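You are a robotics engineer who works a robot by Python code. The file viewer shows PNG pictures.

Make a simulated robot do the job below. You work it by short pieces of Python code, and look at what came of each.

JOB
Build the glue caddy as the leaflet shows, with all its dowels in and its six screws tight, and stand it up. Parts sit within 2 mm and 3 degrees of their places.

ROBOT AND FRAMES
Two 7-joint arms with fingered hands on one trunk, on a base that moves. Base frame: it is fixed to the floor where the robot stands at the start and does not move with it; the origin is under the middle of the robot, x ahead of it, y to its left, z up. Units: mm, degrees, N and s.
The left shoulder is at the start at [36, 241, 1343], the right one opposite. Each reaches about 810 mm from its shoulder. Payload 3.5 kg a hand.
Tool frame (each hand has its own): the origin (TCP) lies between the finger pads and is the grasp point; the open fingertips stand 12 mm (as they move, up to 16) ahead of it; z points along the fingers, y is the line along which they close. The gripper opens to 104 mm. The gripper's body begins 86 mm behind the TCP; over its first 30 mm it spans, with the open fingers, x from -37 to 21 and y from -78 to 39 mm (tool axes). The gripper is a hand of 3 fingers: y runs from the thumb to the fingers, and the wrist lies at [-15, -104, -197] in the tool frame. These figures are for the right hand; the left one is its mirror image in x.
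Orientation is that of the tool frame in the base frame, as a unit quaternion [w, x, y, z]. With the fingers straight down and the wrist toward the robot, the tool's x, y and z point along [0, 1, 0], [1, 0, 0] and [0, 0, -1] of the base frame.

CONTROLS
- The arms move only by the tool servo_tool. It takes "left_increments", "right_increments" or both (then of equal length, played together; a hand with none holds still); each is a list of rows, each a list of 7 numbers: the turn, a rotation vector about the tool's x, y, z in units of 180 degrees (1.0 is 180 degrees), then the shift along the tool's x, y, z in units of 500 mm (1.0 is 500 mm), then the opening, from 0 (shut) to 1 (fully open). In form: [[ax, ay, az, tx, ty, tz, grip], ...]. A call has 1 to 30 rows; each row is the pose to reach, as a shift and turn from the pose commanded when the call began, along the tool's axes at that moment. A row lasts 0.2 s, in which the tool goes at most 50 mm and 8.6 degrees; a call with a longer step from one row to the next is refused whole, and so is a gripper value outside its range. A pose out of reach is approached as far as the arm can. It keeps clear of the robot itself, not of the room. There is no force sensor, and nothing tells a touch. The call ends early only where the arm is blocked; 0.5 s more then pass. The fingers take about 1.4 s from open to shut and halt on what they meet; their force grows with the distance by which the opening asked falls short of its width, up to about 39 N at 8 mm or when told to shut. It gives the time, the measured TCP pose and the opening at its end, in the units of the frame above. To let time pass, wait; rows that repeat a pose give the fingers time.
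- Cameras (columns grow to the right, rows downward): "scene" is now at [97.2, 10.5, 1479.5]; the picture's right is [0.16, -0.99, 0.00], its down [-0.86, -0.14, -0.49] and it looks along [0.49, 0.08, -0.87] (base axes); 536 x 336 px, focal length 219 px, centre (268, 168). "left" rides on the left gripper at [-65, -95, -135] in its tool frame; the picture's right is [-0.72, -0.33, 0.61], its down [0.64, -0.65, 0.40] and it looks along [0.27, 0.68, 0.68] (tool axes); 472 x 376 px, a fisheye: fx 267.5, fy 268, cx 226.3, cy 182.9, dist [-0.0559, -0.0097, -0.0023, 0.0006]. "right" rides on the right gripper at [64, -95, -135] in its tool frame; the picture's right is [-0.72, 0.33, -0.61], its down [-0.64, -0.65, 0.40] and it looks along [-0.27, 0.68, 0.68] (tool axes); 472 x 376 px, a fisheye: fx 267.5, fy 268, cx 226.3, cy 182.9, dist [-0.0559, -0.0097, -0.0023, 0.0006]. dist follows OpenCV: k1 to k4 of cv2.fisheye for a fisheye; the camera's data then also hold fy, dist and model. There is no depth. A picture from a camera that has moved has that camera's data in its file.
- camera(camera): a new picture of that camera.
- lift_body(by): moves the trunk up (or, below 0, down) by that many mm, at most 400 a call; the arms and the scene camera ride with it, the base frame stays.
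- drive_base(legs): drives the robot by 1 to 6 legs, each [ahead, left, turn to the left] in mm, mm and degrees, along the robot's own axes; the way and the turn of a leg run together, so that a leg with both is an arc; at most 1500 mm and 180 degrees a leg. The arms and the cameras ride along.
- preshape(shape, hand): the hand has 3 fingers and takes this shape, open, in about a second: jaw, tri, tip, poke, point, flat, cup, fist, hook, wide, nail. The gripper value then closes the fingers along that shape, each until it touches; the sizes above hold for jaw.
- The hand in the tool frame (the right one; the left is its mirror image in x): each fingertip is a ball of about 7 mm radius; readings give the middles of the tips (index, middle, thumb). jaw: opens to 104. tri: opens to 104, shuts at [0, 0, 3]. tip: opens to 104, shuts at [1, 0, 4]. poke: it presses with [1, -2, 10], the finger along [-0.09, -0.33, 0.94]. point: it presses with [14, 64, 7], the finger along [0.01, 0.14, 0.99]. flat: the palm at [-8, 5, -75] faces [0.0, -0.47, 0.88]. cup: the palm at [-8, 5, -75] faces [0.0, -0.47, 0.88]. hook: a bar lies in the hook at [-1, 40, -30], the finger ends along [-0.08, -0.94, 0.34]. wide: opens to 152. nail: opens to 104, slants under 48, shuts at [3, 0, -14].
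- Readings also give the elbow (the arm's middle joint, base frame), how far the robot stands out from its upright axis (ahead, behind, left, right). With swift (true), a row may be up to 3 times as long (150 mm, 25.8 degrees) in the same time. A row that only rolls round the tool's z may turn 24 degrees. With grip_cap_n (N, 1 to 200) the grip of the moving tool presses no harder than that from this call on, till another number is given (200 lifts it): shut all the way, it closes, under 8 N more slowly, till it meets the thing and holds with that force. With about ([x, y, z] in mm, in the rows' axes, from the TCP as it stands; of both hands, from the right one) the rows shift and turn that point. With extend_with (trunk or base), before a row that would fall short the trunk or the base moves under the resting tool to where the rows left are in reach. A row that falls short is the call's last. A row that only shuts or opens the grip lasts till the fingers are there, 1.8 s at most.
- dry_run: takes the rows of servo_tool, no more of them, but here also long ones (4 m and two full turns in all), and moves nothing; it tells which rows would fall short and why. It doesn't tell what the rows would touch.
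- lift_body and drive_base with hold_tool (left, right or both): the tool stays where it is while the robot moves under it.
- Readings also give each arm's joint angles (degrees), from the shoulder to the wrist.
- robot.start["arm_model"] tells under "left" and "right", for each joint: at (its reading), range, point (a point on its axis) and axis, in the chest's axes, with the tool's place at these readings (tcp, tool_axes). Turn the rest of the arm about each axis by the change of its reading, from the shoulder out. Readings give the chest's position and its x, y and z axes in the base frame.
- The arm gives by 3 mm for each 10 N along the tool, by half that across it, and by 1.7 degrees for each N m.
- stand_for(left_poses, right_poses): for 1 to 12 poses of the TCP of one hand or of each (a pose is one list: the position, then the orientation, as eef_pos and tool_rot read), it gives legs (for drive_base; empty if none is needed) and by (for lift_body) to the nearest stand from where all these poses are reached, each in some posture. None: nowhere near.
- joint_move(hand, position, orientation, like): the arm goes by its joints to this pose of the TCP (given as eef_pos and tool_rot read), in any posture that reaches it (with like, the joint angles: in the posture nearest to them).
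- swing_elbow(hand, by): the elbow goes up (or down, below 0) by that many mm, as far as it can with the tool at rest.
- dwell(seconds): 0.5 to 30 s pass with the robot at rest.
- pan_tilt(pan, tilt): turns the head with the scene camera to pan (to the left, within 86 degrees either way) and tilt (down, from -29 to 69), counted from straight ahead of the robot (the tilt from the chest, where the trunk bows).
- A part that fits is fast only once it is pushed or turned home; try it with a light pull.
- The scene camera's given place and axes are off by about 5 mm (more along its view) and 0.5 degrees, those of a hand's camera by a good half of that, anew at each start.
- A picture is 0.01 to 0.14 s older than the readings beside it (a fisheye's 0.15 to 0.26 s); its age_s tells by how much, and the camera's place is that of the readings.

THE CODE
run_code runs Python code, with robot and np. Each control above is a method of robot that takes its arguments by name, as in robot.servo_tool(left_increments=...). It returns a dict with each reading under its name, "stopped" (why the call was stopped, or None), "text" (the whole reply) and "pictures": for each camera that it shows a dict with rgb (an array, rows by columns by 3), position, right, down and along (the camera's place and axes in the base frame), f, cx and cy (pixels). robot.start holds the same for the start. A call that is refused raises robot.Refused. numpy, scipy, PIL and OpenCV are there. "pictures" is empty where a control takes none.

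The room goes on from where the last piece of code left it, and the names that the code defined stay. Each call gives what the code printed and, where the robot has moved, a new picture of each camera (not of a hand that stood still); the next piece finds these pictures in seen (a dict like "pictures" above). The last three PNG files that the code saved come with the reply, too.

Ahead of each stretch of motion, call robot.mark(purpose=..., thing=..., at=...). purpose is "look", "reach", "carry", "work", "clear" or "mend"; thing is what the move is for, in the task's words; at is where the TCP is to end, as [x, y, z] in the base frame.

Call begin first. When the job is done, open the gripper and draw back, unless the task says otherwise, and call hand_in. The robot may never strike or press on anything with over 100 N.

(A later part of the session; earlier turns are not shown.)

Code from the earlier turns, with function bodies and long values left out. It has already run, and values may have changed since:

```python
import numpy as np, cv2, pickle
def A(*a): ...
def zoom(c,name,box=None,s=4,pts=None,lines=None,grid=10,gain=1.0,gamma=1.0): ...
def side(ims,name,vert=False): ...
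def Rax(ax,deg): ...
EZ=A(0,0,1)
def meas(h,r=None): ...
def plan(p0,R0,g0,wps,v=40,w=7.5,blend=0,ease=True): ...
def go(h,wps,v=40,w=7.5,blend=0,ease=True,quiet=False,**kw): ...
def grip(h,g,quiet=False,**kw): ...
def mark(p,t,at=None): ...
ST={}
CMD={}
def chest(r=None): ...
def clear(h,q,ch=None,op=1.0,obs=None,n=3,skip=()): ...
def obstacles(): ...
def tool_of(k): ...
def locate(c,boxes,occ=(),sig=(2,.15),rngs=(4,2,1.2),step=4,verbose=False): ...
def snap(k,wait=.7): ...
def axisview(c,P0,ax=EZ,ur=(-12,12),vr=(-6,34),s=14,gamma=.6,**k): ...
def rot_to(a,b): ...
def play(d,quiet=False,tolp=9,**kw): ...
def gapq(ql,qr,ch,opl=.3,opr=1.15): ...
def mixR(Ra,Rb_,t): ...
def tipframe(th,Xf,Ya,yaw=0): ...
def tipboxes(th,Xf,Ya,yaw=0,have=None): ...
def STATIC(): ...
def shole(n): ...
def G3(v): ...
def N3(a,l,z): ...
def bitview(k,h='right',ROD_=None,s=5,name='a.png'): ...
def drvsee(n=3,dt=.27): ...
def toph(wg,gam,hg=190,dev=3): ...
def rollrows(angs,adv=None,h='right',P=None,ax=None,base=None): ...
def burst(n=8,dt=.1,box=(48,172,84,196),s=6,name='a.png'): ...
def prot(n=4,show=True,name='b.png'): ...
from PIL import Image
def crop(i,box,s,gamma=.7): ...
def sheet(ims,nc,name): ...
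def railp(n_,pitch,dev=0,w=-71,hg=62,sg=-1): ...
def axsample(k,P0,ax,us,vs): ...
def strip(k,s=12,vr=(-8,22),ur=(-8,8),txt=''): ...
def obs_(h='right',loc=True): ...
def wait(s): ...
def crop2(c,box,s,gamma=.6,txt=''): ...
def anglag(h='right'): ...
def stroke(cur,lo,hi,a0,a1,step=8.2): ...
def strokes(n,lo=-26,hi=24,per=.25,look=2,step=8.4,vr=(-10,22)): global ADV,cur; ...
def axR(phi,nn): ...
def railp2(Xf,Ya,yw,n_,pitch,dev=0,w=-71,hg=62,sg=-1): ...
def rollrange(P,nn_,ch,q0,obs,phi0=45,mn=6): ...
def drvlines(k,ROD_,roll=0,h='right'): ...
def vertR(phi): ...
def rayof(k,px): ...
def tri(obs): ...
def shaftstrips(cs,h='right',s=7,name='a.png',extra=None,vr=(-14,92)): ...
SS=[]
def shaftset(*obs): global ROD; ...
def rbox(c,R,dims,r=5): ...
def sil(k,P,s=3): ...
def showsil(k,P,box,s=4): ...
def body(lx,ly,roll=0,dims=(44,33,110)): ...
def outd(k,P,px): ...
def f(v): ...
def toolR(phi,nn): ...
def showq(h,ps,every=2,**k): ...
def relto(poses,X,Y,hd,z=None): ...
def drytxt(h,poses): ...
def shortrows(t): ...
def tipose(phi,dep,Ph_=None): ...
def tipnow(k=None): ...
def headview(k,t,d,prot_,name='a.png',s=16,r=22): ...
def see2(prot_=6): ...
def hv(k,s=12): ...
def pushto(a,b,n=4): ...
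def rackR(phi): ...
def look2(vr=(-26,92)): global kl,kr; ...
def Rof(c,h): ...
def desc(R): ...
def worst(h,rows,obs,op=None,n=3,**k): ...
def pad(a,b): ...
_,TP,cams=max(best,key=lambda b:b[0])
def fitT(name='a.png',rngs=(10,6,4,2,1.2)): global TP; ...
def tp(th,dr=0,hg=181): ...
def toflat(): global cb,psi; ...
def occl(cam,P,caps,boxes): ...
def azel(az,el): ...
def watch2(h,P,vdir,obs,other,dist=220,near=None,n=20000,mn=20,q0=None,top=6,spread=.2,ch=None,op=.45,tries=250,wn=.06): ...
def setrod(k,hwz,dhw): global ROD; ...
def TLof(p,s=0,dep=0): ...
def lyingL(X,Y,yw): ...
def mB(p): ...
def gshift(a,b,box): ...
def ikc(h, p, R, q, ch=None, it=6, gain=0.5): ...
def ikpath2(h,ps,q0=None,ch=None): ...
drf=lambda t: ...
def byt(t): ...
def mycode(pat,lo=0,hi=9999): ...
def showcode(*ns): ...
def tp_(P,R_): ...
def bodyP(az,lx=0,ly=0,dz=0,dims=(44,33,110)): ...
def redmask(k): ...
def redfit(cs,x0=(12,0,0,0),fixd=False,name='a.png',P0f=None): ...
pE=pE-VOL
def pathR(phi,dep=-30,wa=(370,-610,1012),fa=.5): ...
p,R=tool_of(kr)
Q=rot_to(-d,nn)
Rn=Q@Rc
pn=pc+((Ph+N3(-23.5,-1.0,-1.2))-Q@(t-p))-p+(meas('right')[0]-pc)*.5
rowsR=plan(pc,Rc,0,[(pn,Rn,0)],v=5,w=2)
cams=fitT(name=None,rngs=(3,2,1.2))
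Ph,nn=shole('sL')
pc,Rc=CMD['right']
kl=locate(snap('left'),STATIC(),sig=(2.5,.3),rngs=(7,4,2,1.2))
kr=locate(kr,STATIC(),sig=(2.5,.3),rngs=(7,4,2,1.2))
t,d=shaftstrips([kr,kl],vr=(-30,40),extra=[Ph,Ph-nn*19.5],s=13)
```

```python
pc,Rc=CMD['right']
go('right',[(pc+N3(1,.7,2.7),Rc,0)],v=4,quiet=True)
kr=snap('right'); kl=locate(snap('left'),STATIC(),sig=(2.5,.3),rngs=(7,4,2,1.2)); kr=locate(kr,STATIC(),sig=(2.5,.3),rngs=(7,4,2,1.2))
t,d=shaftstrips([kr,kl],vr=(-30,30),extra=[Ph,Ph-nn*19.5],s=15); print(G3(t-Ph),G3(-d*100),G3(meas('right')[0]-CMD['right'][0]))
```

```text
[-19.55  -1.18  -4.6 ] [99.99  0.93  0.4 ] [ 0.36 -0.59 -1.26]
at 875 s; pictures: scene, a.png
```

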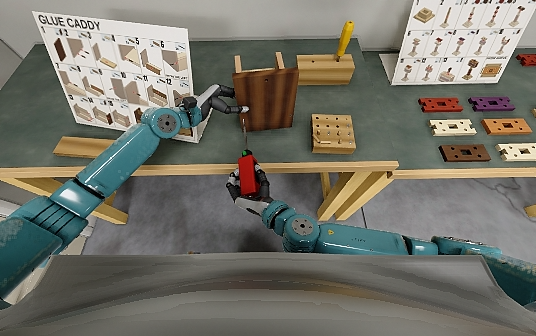

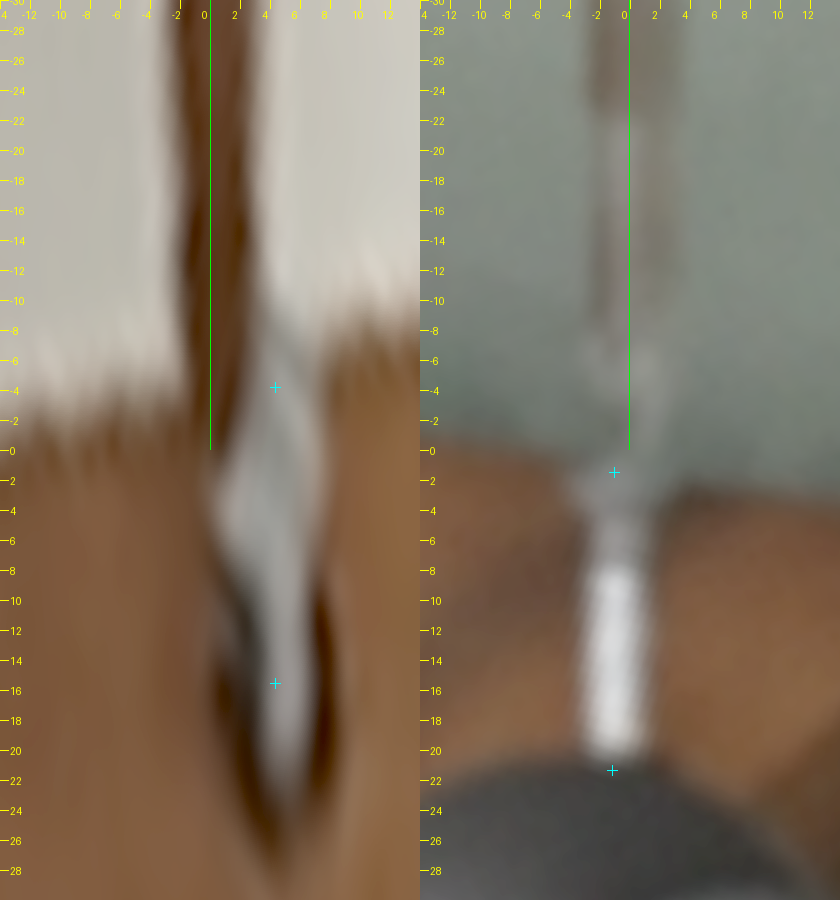

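```python
pc,Rc=CMD['right']
go('right',[(pc+N3(-.5,.5,3.6),Rc,0)],v=4,quiet=True)
kr=snap('right'); kl=locate(snap('left'),STATIC(),sig=(2.5,.3),rngs=(7,4,2,1.2)); kr=locate(kr,STATIC(),sig=(2.5,.3),rngs=(7,4,2,1.2))
t,d=shaftstrips([kr,kl],vr=(-30,30),extra=[Ph,Ph-nn*19.5],s=15); print(G3(t-Ph),G3(-d*100),G3(meas('right')[0]-CMD['right'][0]))
```

```text
[-19.75  -0.9   -1.92] [100.     0.88   0.33] [-0.43  0.45 -0.66]
at 875 s; pictures: scene, right, a.png
```

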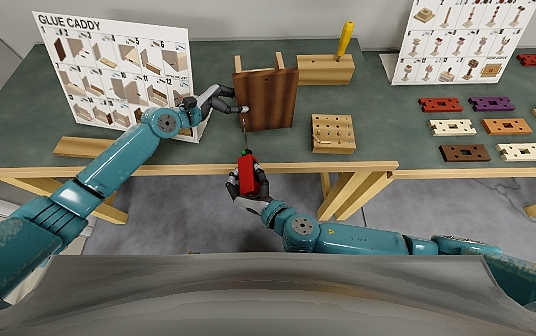

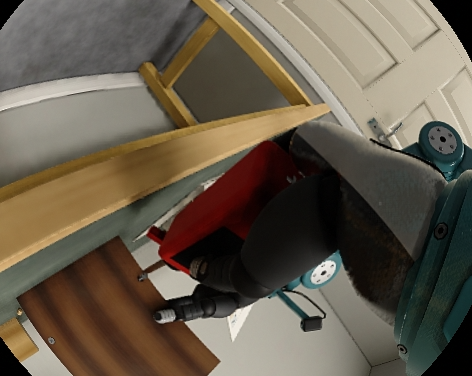

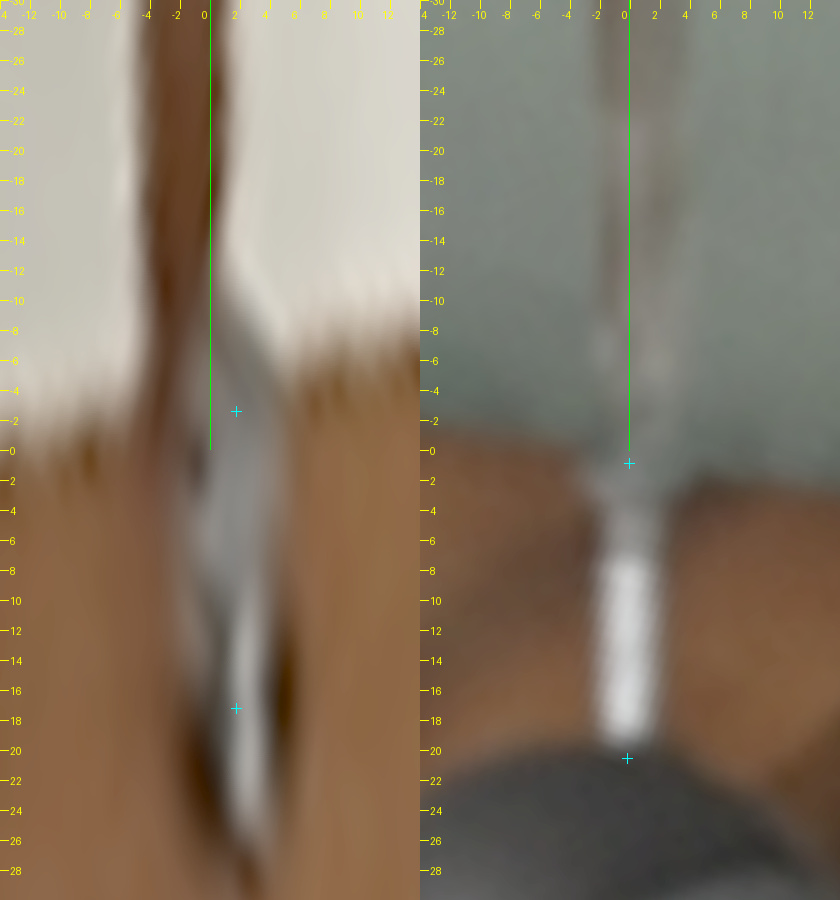

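```python
pc,Rc=CMD['right']
go('right',[(pc+N3(-4,0,.3),Rc,0)],v=4,quiet=True)
def dsee(vr=(-26,30),s=15,prot_=19.5):
    global kr,kl
    kr=snap('right'); kl=locate(snap('left'),STATIC(),sig=(2.5,.3),rngs=(7,4,2,1.2)); kr=locate(kr,STATIC(),sig=(2.5,.3),rngs=(7,4,2,1.2))
    t,d=shaftstrips([kr,kl],vr=vr,extra=[Ph,Ph-nn*prot_],s=s); print('tip',G3(t-Ph),G3(-d*100),'lag',G3(meas('right')[0]-CMD['right'][0]),ST['r']['right_fingertips']); return t,d
t,d=dsee(vr=(-26,60),s=11)
```

```text
tip [-23.74  -0.17   0.96] [100.     0.85   0.4 ] lag [ 0.11 -0.22  0.04] [[8.7, 24.2, 4.3], [-11.3, 24.8, 4.5], [-0.8, -24.8, 2.7]]
at 876 s; pictures: scene, right, a.png
```

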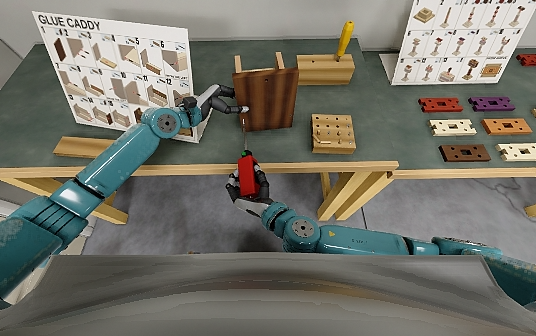

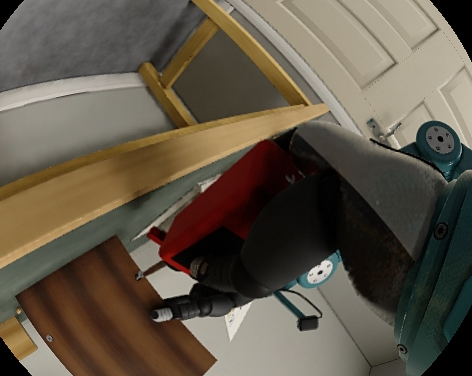

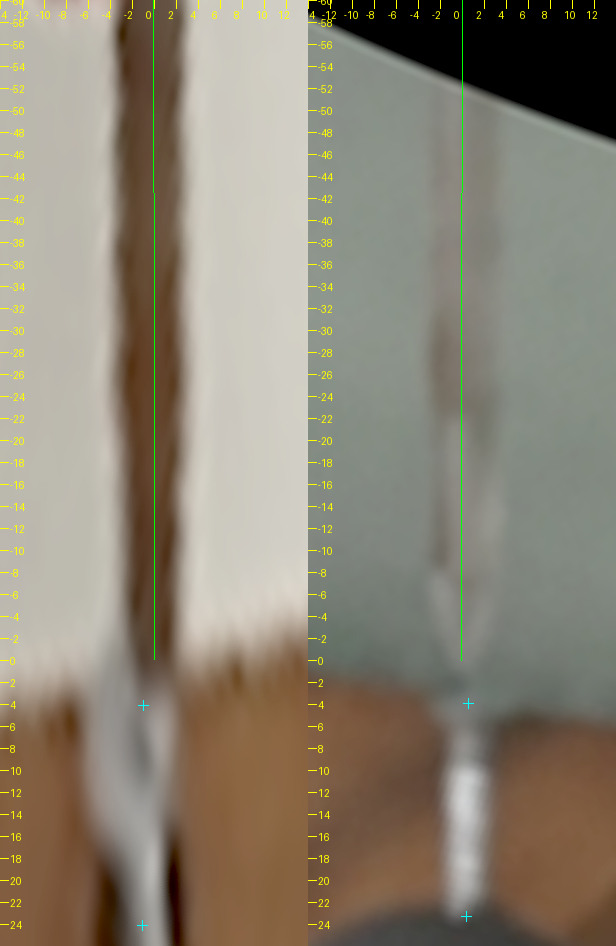

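```python
pc,Rc=CMD['right']
play({'right':[(pc+N3(.8,-.8,-1.4),Rc,0),(pc+N3(2.2,-.8,-1.4),Rc,0)]},quiet=True)
t,d=dsee()
```

```text
tip [-22.63  -0.37   0.93] [99.99  0.95  0.51] lag [-0.44  1.6   0.24] [[8.7, 24.2, 4.3], [-11.3, 24.8, 4.5], [0.3, -26.4, 3.0]]
at 877 s; pictures: scene, a.png
```

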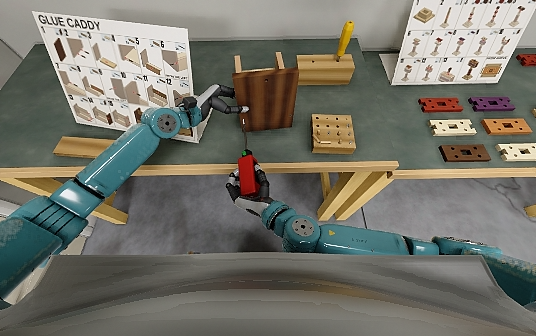

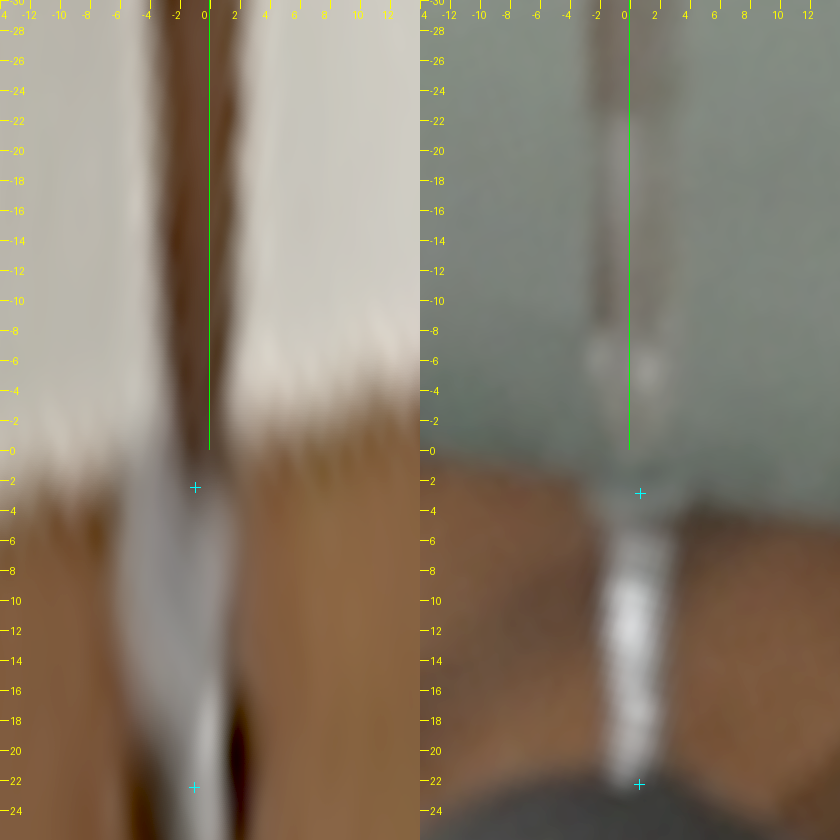

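```python
pc,Rc=CMD['right']; PR0=(pc+N3(0,-.3,-.6),Rc); pl,Rl=CMD['left']; PL0=(pl-EZ*3,Rl)
ML0=meas('left')[0]; MR0=meas('right')[0]
def see3():
    k=snap('right'); kl_=locate(snap('left'),STATIC(),sig=(2.5,.3),rngs=(4,2,1.2)); lag=G3(meas('right')[0]-CMD['right'][0]); ll=G3(meas('left')[0]-CMD['left'][0]); dl=float((meas('left')[0]-ML0)@nn)
    print(round(ST['r']['t'],1),'left moved',round(dl,1),'R adv',round(float((meas('right')[0]-MR0)@nn),1),'lag',lag,'ang',anglag(),'Llag',ll,ST['r']['right_opening'],'Ltips y',[t_[1] for t_ in ST['r']['left_fingertips']])
    return k,kl_
def shw(ks,name='a.png'):
    ims=[]
    for k_,kl_ in ks:
        a_=crop(k_,(122,258,162,288),8,.7); b_=axisview(kl_,Ph,-nn,ur=(-10,10),vr=(-4,26),s=8)[0]
        im=Image.new('RGB',(a_.width+b_.width,max(a_.height,b_.height))); im.paste(a_,(0,0)); im.paste(b_,(a_.width,0)); ims.append(im)
    sheet(ims,3,name)
mark('work','screw',PR0[0]+nn*22)
ks=[see3()]; pushto(12,1,5); ks.append(see3())
wait(1); ks.append(see3())
shw(ks); print(ST['r']['right_fingertips'])
```

```text
876.6 left moved 0.0 R adv 0.0 lag [-0.44  1.6   0.24] ang [ 0.03 -0.11  0.32] Llag [ 2.12 -1.35 -1.06] 32.1 Ltips y [13.3, 13.7, -13.3]
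878.0 left moved -0.2 R adv 7.3 lag [-5.12  0.69 -0.46] ang [-0.06  0.24  0.26] Llag [ 2.97 -0.19  3.04] 32.0 Ltips y [13.3, 14.6, -13.3]
880.1 left moved -0.1 R adv 8.2 lag [-4.19  0.06 -1.26] ang [-0.06  0.24  0.26] Llag [ 3.01 -0.1   3.04] 32.5 Ltips y [13.3, 12.4, -13.3]
[[5.1, 24.4, 4.3], [-11.0, 25.1, 3.0], [0.2, -25.8, 2.6]]
at 881 s; pictures: scene, right, a.png
```

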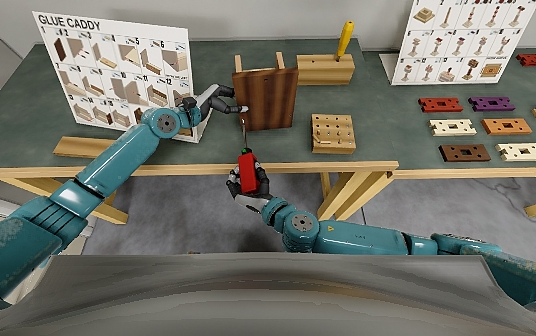

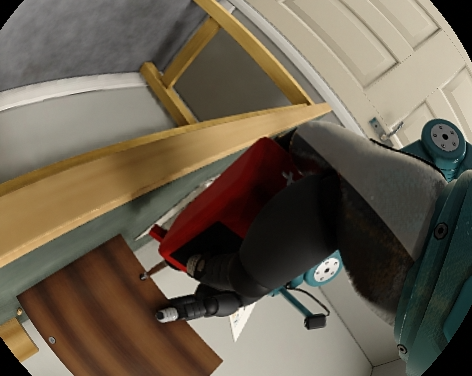

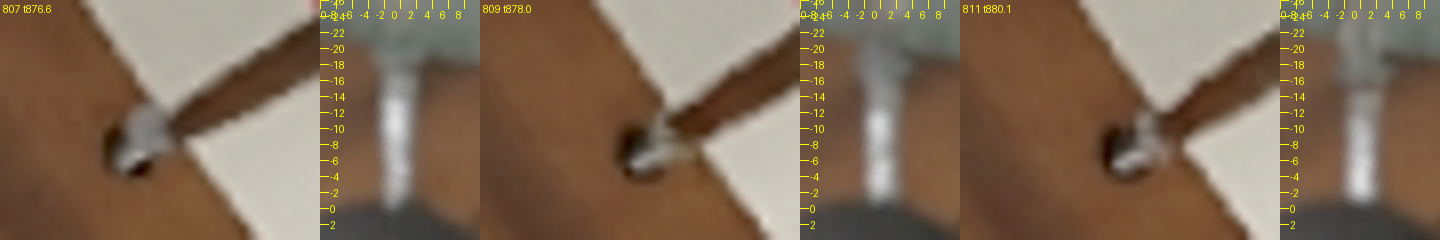

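```python
ks=[ks[-1]]; pushto(19,2,4); ks.append(see3())
pushto(25,3,6); ks.append(see3())
shw(ks); print(ST['r']['right_fingertips'])
```

```text
883.4 left moved 0.9 R adv 11.6 lag [-7.81  1.32 -1.66] ang [-0.12  0.39  0.15] Llag [5.07 1.08 2.24] 32.8 Ltips y [13.3, 13.9, -11.7]
886.2 left moved 1.1 R adv 15.0 lag [-10.45   2.04  -0.86] ang [-0.19  0.42  0.22] Llag [6.17 1.58 3.24] 32.8 Ltips y [14.8, 15.1, -11.7]
[[7.1, 24.3, 4.4], [-9.8, 26.2, 4.7], [1.0, -25.0, 2.0]]
at 887 s; pictures: scene, right, a.png
```

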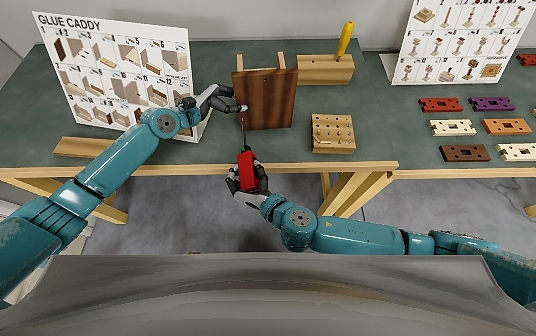

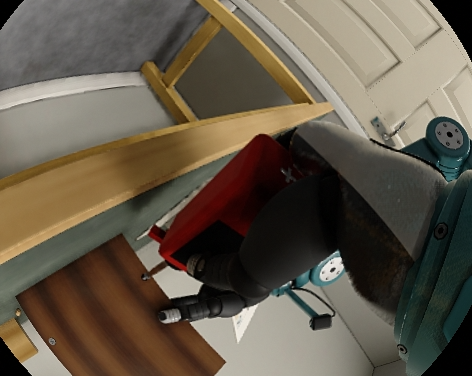

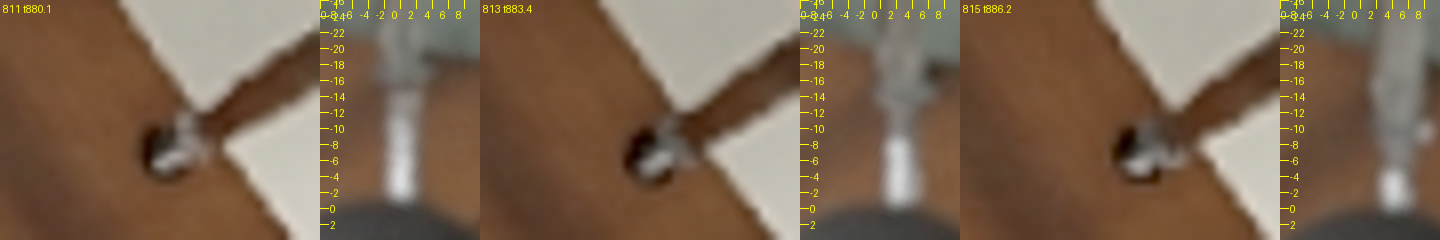

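```python
wait(1.5)
cams=fitT(name=None,rngs=(7,4,2,1.2)); kr,kl,ks_=cams; Ph0=Ph.copy(); Ph,nn=shole('sL'); print('hole moved',G3(Ph-Ph0))
ks=[ks[-1],see3()]; shw(ks,'b.png')
t,d=shaftstrips([kr,kl],vr=(-26,80),extra=[Ph,Ph-nn*8],s=8); print('tip',G3(t-Ph),G3(-d*100))
```

```text
0.83 {'th': 89.7, 'Xf': 418.6, 'Ya': -425.3, 'yw': 3.9}
TCP h,w,n [108.81  61.63   7.09] tips [[113.4, 55.2, 21.2], [101.8, 59.7, 21.2], [108.7, 59.0, -5.6]] y axis [-0.02  0.    1.  ]
hole moved [4.48 3.34 0.  ]
891.3 left moved 3.0 R adv 18.9 lag [-6.6   1.5  -1.16] ang [-0.32  0.34  0.18] Llag [8.15 1.56 1.34] 32.7 Ltips y [14.0, 14.2, -12.7]
tip [-8.45 -3.41 -3.03] [99.9   4.56 -0.2 ]
at 893 s; pictures: scene, b.png, a.png
```

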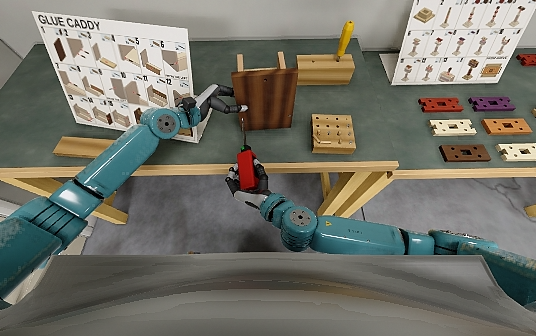

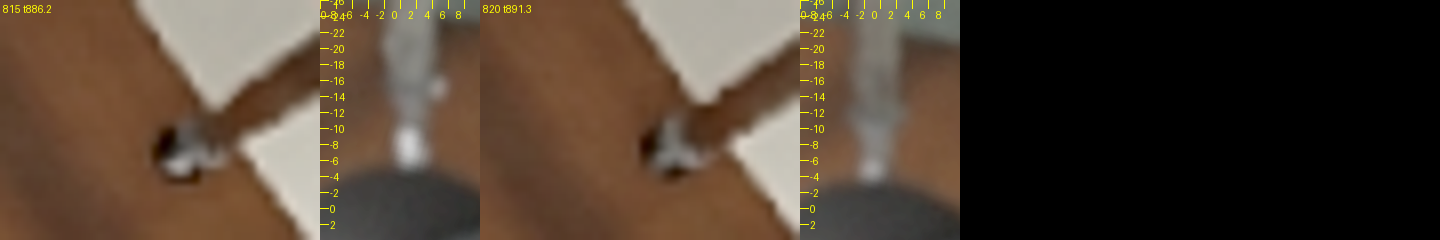

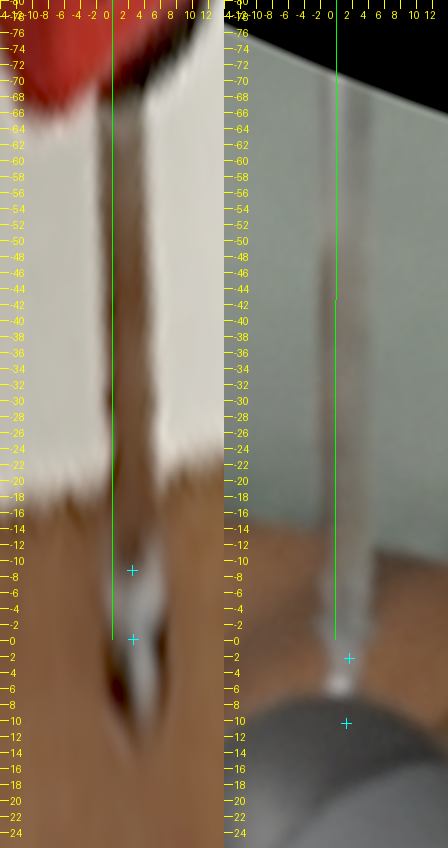

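```python
pc,Rc=CMD['right']; pl,Rl=CMD['left']; ly=np.cross(EZ,nn)
Q=Rax(ly,1.0)@Rax(EZ,-3.3); Pt=Ph-nn*8
PR0=(Pt+Q@(pc-Pt)+ly*1.5,Q@Rc); PL0=(pl-EZ*3.5+ly*.5,Rl)
play({'right':[(pc+(PR0[0]-pc)*f_,mixR(Rc,PR0[1],f_),0) for f_ in (.33,.66,1)],'left':[(pl+(PL0[0]-pl)*f_,Rl,0) for f_ in (.33,.66,1)]},quiet=True,tolp=30)
ML0=meas('left')[0]; MR0=meas('right')[0]
ks=[see3()]; pushto(7,3,6); ks.append(see3()); wait(1); ks.append(see3())
shw(ks); print(ST['r']['right_fingertips']); cams=fitT(name=None,rngs=(7,4,2,1.2))
```

```text
893.7 left moved 0.0 R adv 0.0 lag [-5.6   0.62  0.23] ang [-0.22  0.18  0.19] Llag [8.4  0.85 5.04] 32.7 Ltips y [14.0, 13.8, -12.7]
895.3 left moved -3.6 R adv 1.8 lag [-10.81   2.18  -1.67] ang [-0.29  0.21  0.27] Llag [7.8  0.43 5.64] 32.5 Ltips y [16.7, 16.4, -9.8]
897.4 left moved -3.4 R adv 4.6 lag [-8.03  2.71 -0.27] ang [-0.39  0.17  0.38] Llag [7.96 0.58 5.64] 32.6 Ltips y [16.7, 16.4, -9.8]
[[6.4, 24.5, 4.0], [-9.5, 27.0, 3.5], [-5.6, -25.1, 2.5]]
0.84 {'th': 89.7, 'Xf': 418.9, 'Ya': -424.7, 'yw': 3.1}
TCP h,w,n [109.6   60.83   5.12] tips [[114.6, 53.0, 22.0], [96.9, 62.5, 21.4], [108.7, 59.9, -4.7]] y axis [-0.01  0.02  1.  ]
at 899 s; pictures: scene, right, a.png
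```

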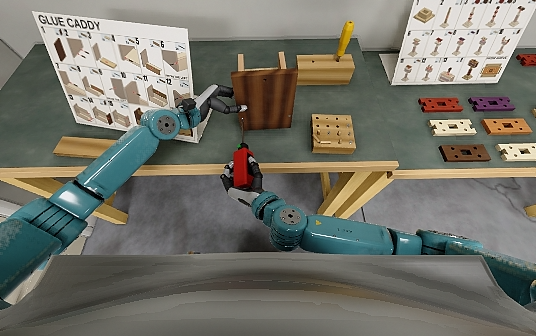

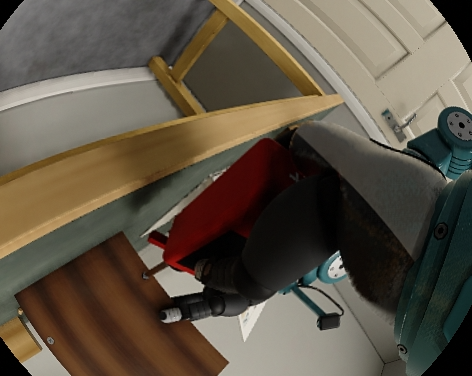

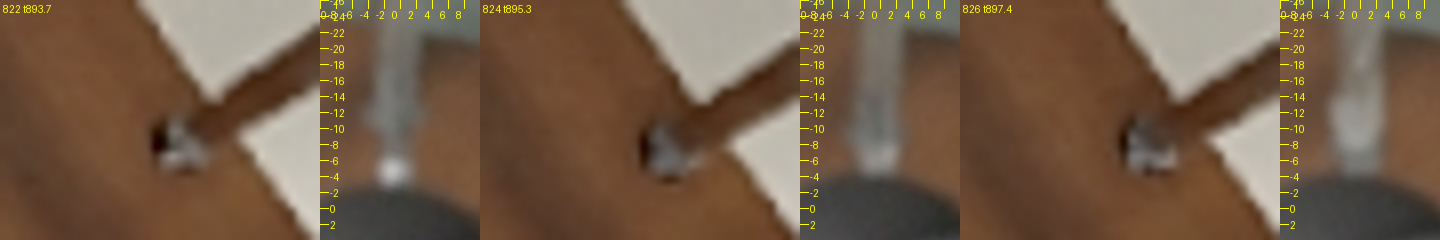

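```python
Ph,nn=shole('sL')
PR0=(PR0[0]+np.cross(EZ,nn)*1.0,PR0[1])
ks=[ks[-1]]; pushto(13,4,6); ks.append(see3()); wait(1); ks.append(see3()); wait(1); ks.append(see3())
shw(ks); print(ST['r']['right_fingertips']); cams=fitT(name=None,rngs=(7,4,2,1.2))
```

```text
899.8 left moved -3.7 R adv 7.4 lag [-11.16   2.32  -2.67] ang [-0.52  0.43  0.35] Llag [8.71 0.84 5.74] 32.7 Ltips y [16.8, 17.9, -9.3]
901.9 left moved -3.4 R adv 9.8 lag [-8.8   2.93 -0.67] ang [-0.51  0.38  0.5 ] Llag [8.97 0.96 5.74] 32.7 Ltips y [16.8, 17.1, -9.3]
903.5 left moved -3.5 R adv 10.0 lag [-8.61  2.86 -0.77] ang [-0.51  0.46  0.5 ] Llag [8.87 1.   5.74] 32.7 Ltips y [16.8, 17.1, -9.3]
[[7.7, 23.1, 3.2], [-9.9, 28.3, 4.4], [-9.3, -24.2, 0.0]]
0.81 {'th': 89.8, 'Xf': 418.2, 'Ya': -424.1, 'yw': 1.6}
TCP h,w,n [109.67  60.73   3.44] tips [[113.1, 53.9, 20.6], [96.6, 62.0, 20.5], [109.1, 59.5, -5.8]] y axis [-0.    0.05  1.  ]
at 904 s; pictures: scene, right, a.png
```

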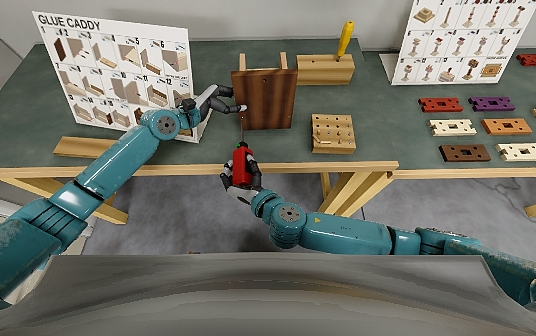

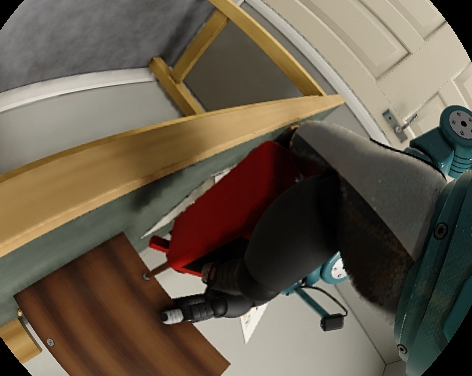

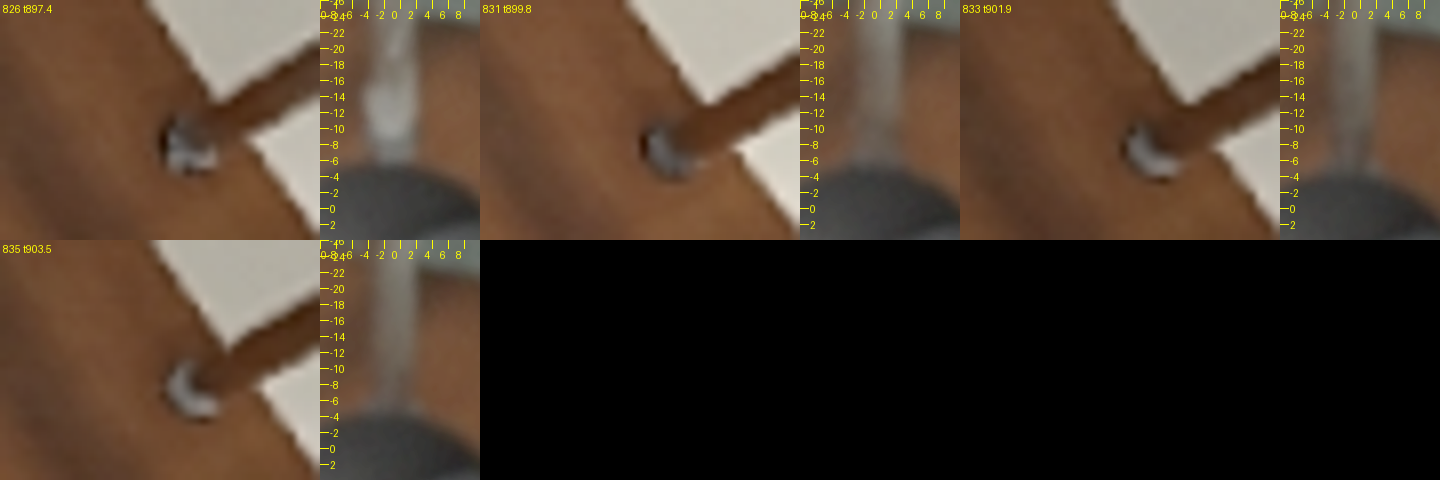

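```python
Ph,nn=shole('sL'); ly=np.cross(EZ,nn)
pc,Rc=CMD['right']; pl,Rl=CMD['left']
Q=Rax(EZ,-1.5); base=(Ph+Q@(pc-Ph)+ly*1.0,Q@Rc)
rowsR=rollrows([-4,-9,-14,-18],[-2,-4,-5.5,-6],base=base)
plm=meas('left')[0]
rowsL=[(pl+nn*x+EZ*z_,Rl,0) for x,z_ in zip((2.5,5,7.5,9.5),(1.5,3,4.5,5))]
mark('work','screw',rowsR[-1][0])
play({'right':rowsR,'left':rowsL},quiet=True,tolp=30); k=see3(); print(ST['r']['right_fingertips'],ST['r']['left_fingertips'])
cams=fitT(name=None,rngs=(7,4,2,1.2))
pE2,RE2=toph(70,78,hg=104,dev=3); print(worst('left',[(pE2,RE2,.25)],obstacles()+tipboxes(90,TP['Xf'],TP['Ya'],TP['yw'])[1:],n=4))
o,a,b,n=tipframe(90,TP['Xf'],TP['Ya'],TP['yw']); Rc_=np.stack([a,b,n],1)
print((Rc_.T@((pE2+A([[-6.4,13.3,4.3],[10.9,13.7,3.3],[.2,-13.3,1.7]])@RE2.T)-o).T).T.round(1))
```

```text
904.7 left moved -2.0 R adv 8.6 lag [-3.85 -0.42 -1.34] ang [-0.02  0.2   0.46] Llag [0.84 2.51 1.74] 32.7 Ltips y [15.0, 16.0, -11.3]
[[6.5, 24.8, 3.4], [-10.6, 28.1, 4.9], [-6.1, -25.3, 1.7]] [[-6.8, 15.0, 4.3], [12.1, 16.0, 4.5], [-0.8, -11.3, 0.5]]
0.75 {'th': 89.9, 'Xf': 418.8, 'Ya': -424.0, 'yw': 1.5}
TCP h,w,n [109.89  60.52   4.83] tips [[114.1, 54.4, 20.1], [96.9, 62.2, 20.6], [110.5, 59.3, -6.4]] y axis [-0.01  0.04  1.  ]
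(np.float64(0.0), 48, [(-9, 'palm', 'leaf'), (16, 'fing', 'leaf'), (17, 'fing', 'railL'), (27, 'thumb', 'railL')])
[[109.8  66.7  22.2]
 [ 93.1  71.3  22.7]
 [104.2  72.   -4.2]]
at 905 s; pictures: scene, right
```

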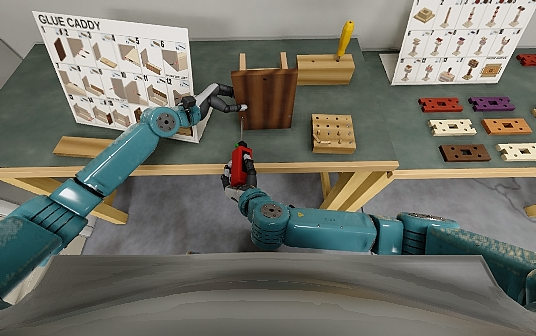

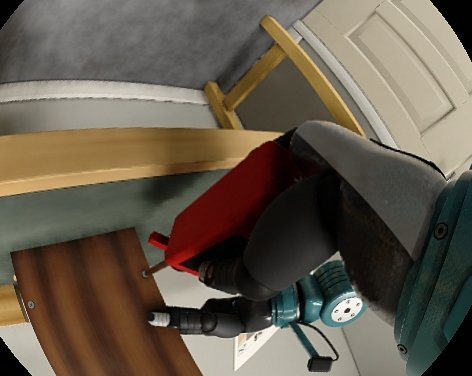

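```python
ob_=obstacles()+tipboxes(90,TP['Xf'],TP['Ya'],TP['yw'])[1:]
print('now',clear('left',A(ST['r']['left_joint angles']),None,.17,ob_,n=3))
for wg,gam,hg,dev in [(68,65,106,-12),(68,65,106,-18),(68,72,105,-18),(67,58,108,-15)]:
    pE2,RE2=toph(wg,gam,hg=hg,dev=dev); q=ikc('left',pE2,RE2,A(ST['r']['left_joint angles']))[0]
    print((wg,gam,hg,dev),clear('left',q,None,.25,ob_,n=3),gapq(q,A(ST['r']['right_joint angles']),chest(),.2,.35)[0],(Rc_.T@((pE2+A([[-6.4,13.3,4.3],[10.9,13.7,3.3],[.2,-13.3,1.7]])@RE2.T)-o).T).T.round(0).tolist())
```

```text
now [(21, 'fing', 'railL'), (23, 'palm', 'leaf'), (31, 'thumb', 'railL')]
(68, 65, 106, -12) [(25, 'palm', 'leaf'), (29, 'fing', 'leaf'), (30, 'fing', 'railL')] (108, 'wrist', 'fing') [[112.0, 67.0, 22.0], [97.0, 75.0, 22.0], [105.0, 67.0, -4.0]]
(68, 65, 106, -18) [(33, 'fing', 'railL'), (33, 'thumb', 'railL'), (34, 'palm', 'leaf')] (87, 'wrist', 'fing') [[113.0, 68.0, 22.0], [98.0, 76.0, 22.0], [105.0, 65.0, -4.0]]
(68, 72, 105, -18) [(28, 'palm', 'leaf'), (29, 'fing', 'railL'), (30, 'fing', 'leaf')] (80, 'wrist', 'fing') [[112.0, 69.0, 22.0], [96.0, 75.0, 22.0], [104.0, 65.0, -4.0]]
(67, 58, 108, -15) [(36, 'fing', 'railL'), (36, 'thumb', 'railL'), (37, 'palm', 'leaf')] (103, 'wrist', 'palm') [[115.0, 65.0, 22.0], [100.0, 76.0, 22.0], [107.0, 65.0, -4.0]]
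at 905 s; pictures: none, as the robot has not moved
```

```python
kl=cams[1]; VOL=tool_of(kl)[0]-meas('left')[0]
pE2,RE2=toph(67,70,hg=106,dev=-14); pE2=pE2-VOL
pc,Rc=CMD['right']; pl,Rl=CMD['left']
play({'right':[(pc-nn*2.5,Rc,0)]},quiet=True)
mark('reach','caddy side',pE2)
grip('left',.28,quiet=True)
go('left',[(pE2,RE2,.28)],v=6,w=4,quiet=True)
cams=fitT(name=None,rngs=(7,4,2,1.2)); k=see3()
```

```text
0.84 {'th': 89.9, 'Xf': 418.7, 'Ya': -423.9, 'yw': 1.7}
TCP h,w,n [107.43  69.63   8.7 ] tips [[113.8, 68.6, 31.2], [97.8, 74.8, 31.2], [104.5, 62.9, -11.6]] y axis [0.08 0.22 0.97]
908.3 left moved 2.8 R adv 8.4 lag [-1.48 -0.49 -0.94] ang [0.11 0.38 0.29] Llag [ 1.25 -0.4   0.6 ] 32.7 Ltips y [22.2, 22.2, -21.5]
at 908 s; pictures: scene, left
```

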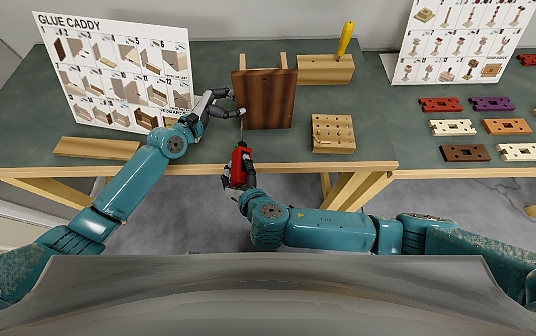

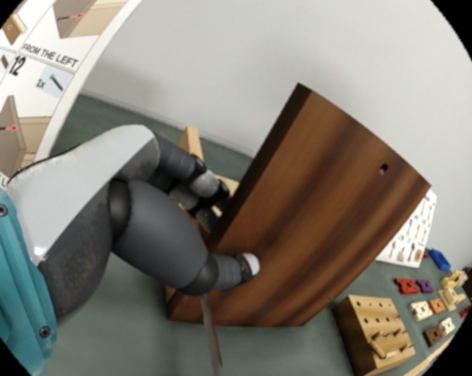

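```python
grip('left',0,grip_cap_n=200,quiet=True)
Ph,nn=shole('sL'); PR0=CMD['right']; pl,Rl=CMD['left']; PL0=(pl-EZ*5.5,Rl)
play({'left':[(pl-EZ*3,Rl,0),(PL0[0],Rl,0)]},quiet=True)
ML0=meas('left')[0]; MR0=meas('right')[0]
mark('work','screw',PR0[0]+nn*12)
ks=[see3()]; pushto(11.5,7,5); ks.append(see3()); wait(1); ks.append(see3())
shw(ks); print(ST['r']['right_fingertips']); cams=fitT(name=None,rngs=(7,4,2,1.2))
```

```text
910.3 left moved 0.0 R adv 0.0 lag [-1.45 -0.71 -1.04] ang [0.14 0.53 0.24] Llag [-0.29  0.66  3.9 ] 32.6 Ltips y [11.7, 13.2, -14.5]
911.7 left moved -0.2 R adv 3.3 lag [-9.62  2.8  -1.44] ang [-0.42  0.9   0.26] Llag [ 6.54 -0.45  4.2 ] 33.3 Ltips y [14.9, 15.1, -11.1]
912.8 left moved -1.0 R adv 3.9 lag [-9.08  3.14 -1.44] ang [-0.36  0.76  0.39] Llag [5.76 0.35 4.3 ] 33.3 Ltips y [15.7, 16.0, -9.9]
[[7.6, 22.8, 2.9], [-8.8, 29.3, 5.2], [-10.4, -23.0, 1.3]]
0.83 {'th': 89.9, 'Xf': 420.2, 'Ya': -422.6, 'yw': 0.8}
TCP h,w,n [106.26  68.76   4.47] tips [[112.7, 65.5, 21.0], [96.2, 71.8, 21.2], [105.8, 65.4, -4.9]] y axis [0.09 0.25 0.97]
at 913 s; pictures: scene, right, left, a.png
```

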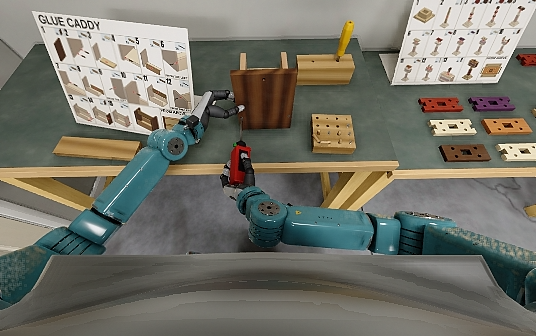

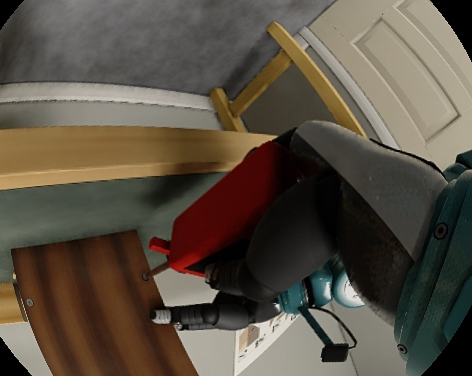

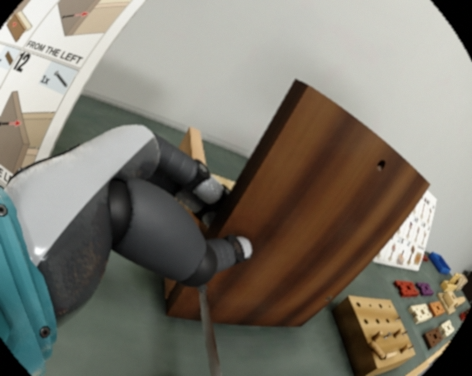

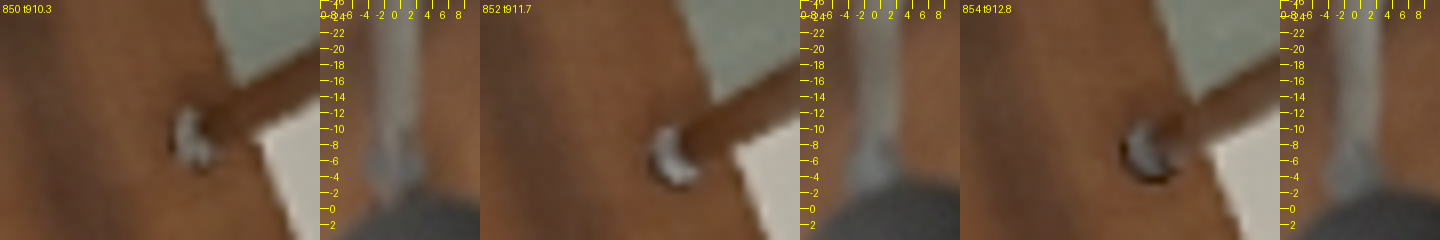

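```python
PR0=(PR0[0]+np.cross(EZ,nn)*1.5,PR0[1]); PL0=(PL0[0]-EZ*1.5,PL0[1])
ks=[ks[-1]]; pushto(18,13,4); ks.append(see3())
for i in range(2): wait(.6); ks.append(see3())
shw(ks); print(ST['r']['right_fingertips']); cams=fitT(name=None,rngs=(7,4,2,1.2))
```

```text
913.8 left moved -1.2 R adv 7.9 lag [-11.52   2.99  -4.24] ang [-0.8   0.81  0.34] Llag [11.48  0.77  6.2 ] 33.4 Ltips y [19.4, 18.1, -7.4]
914.4 left moved -1.2 R adv 8.1 lag [-11.39   3.05  -4.24] ang [-0.95  0.84  0.33] Llag [11.51  0.86  6.1 ] 33.4 Ltips y [19.4, 18.1, -7.4]
915.0 left moved -1.2 R adv 8.1 lag [-11.36   3.14  -4.14] ang [-0.95  0.84  0.33] Llag [11.51  0.86  6.1 ] 33.4 Ltips y [19.4, 18.1, -7.4]
[[7.6, 22.8, 2.9], [-9.3, 30.1, 4.3], [-11.2, -22.6, 1.1]]
0.84 {'th': 89.7, 'Xf': 421.0, 'Ya': -421.9, 'yw': -0.2}
TCP h,w,n [106.25  68.59   1.23] tips [[112.6, 66.9, 21.3], [96.2, 71.0, 20.4], [105.8, 65.9, -5.7]] y axis [0.09 0.27 0.96]
at 915 s; pictures: scene, a.png
```

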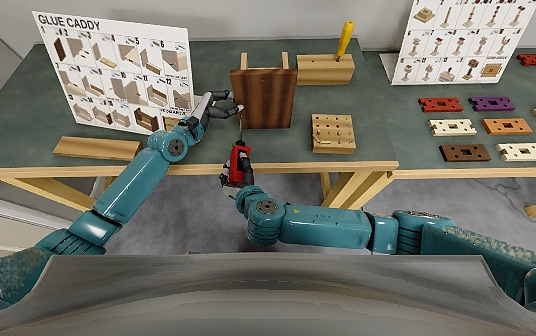

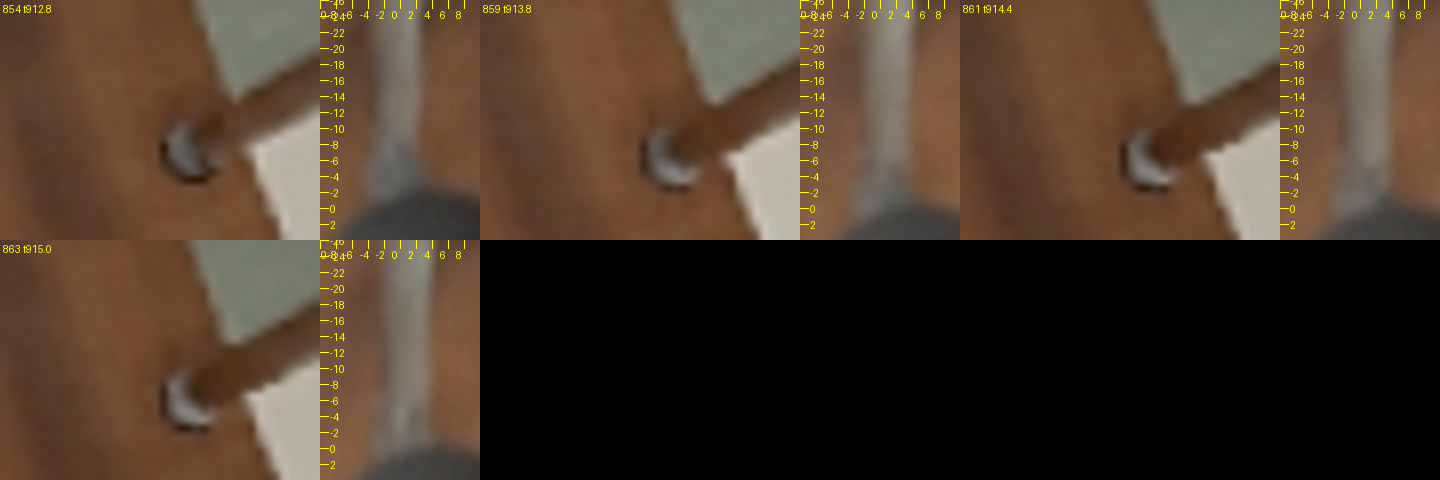

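```python
kr,kl,ks_=cams; Ph,nn=shole('sL')
t,d=shaftstrips([kr,kl],vr=(-26,80),extra=[Ph,Ph-nn*60],s=8); print('tip',G3(t-Ph),G3(-d*100),[G3(u) for c_,u in SS[:2]])
ims=[axisview(c_,Ph,-nn,ur=(-16,16),vr=(-10,90),s=8,lines=[A([Ph,Ph-nn*85])])[0] for c_ in (kr,kl,ks_)]; side(ims,'b.png'); print([G3(axisview(c_,Ph,-nn)[1]) for c_ in (kr,kl,ks_)])
zoom(kr,'c.png',(120,110,350,330),4,gamma=.7,grid=50)
```

```text
tip [-0.14 -0.3  -4.31] [99.92  3.   -2.67] [array([0.02, 0.22, 0.97]), array([-0.04,  0.89, -0.45])]
[array([-0.  ,  0.23,  0.97]), array([-0.  ,  0.9 , -0.43]), array([0.  , 0.99, 0.16])]
at 915 s; pictures: a.png, b.png, c.png
```

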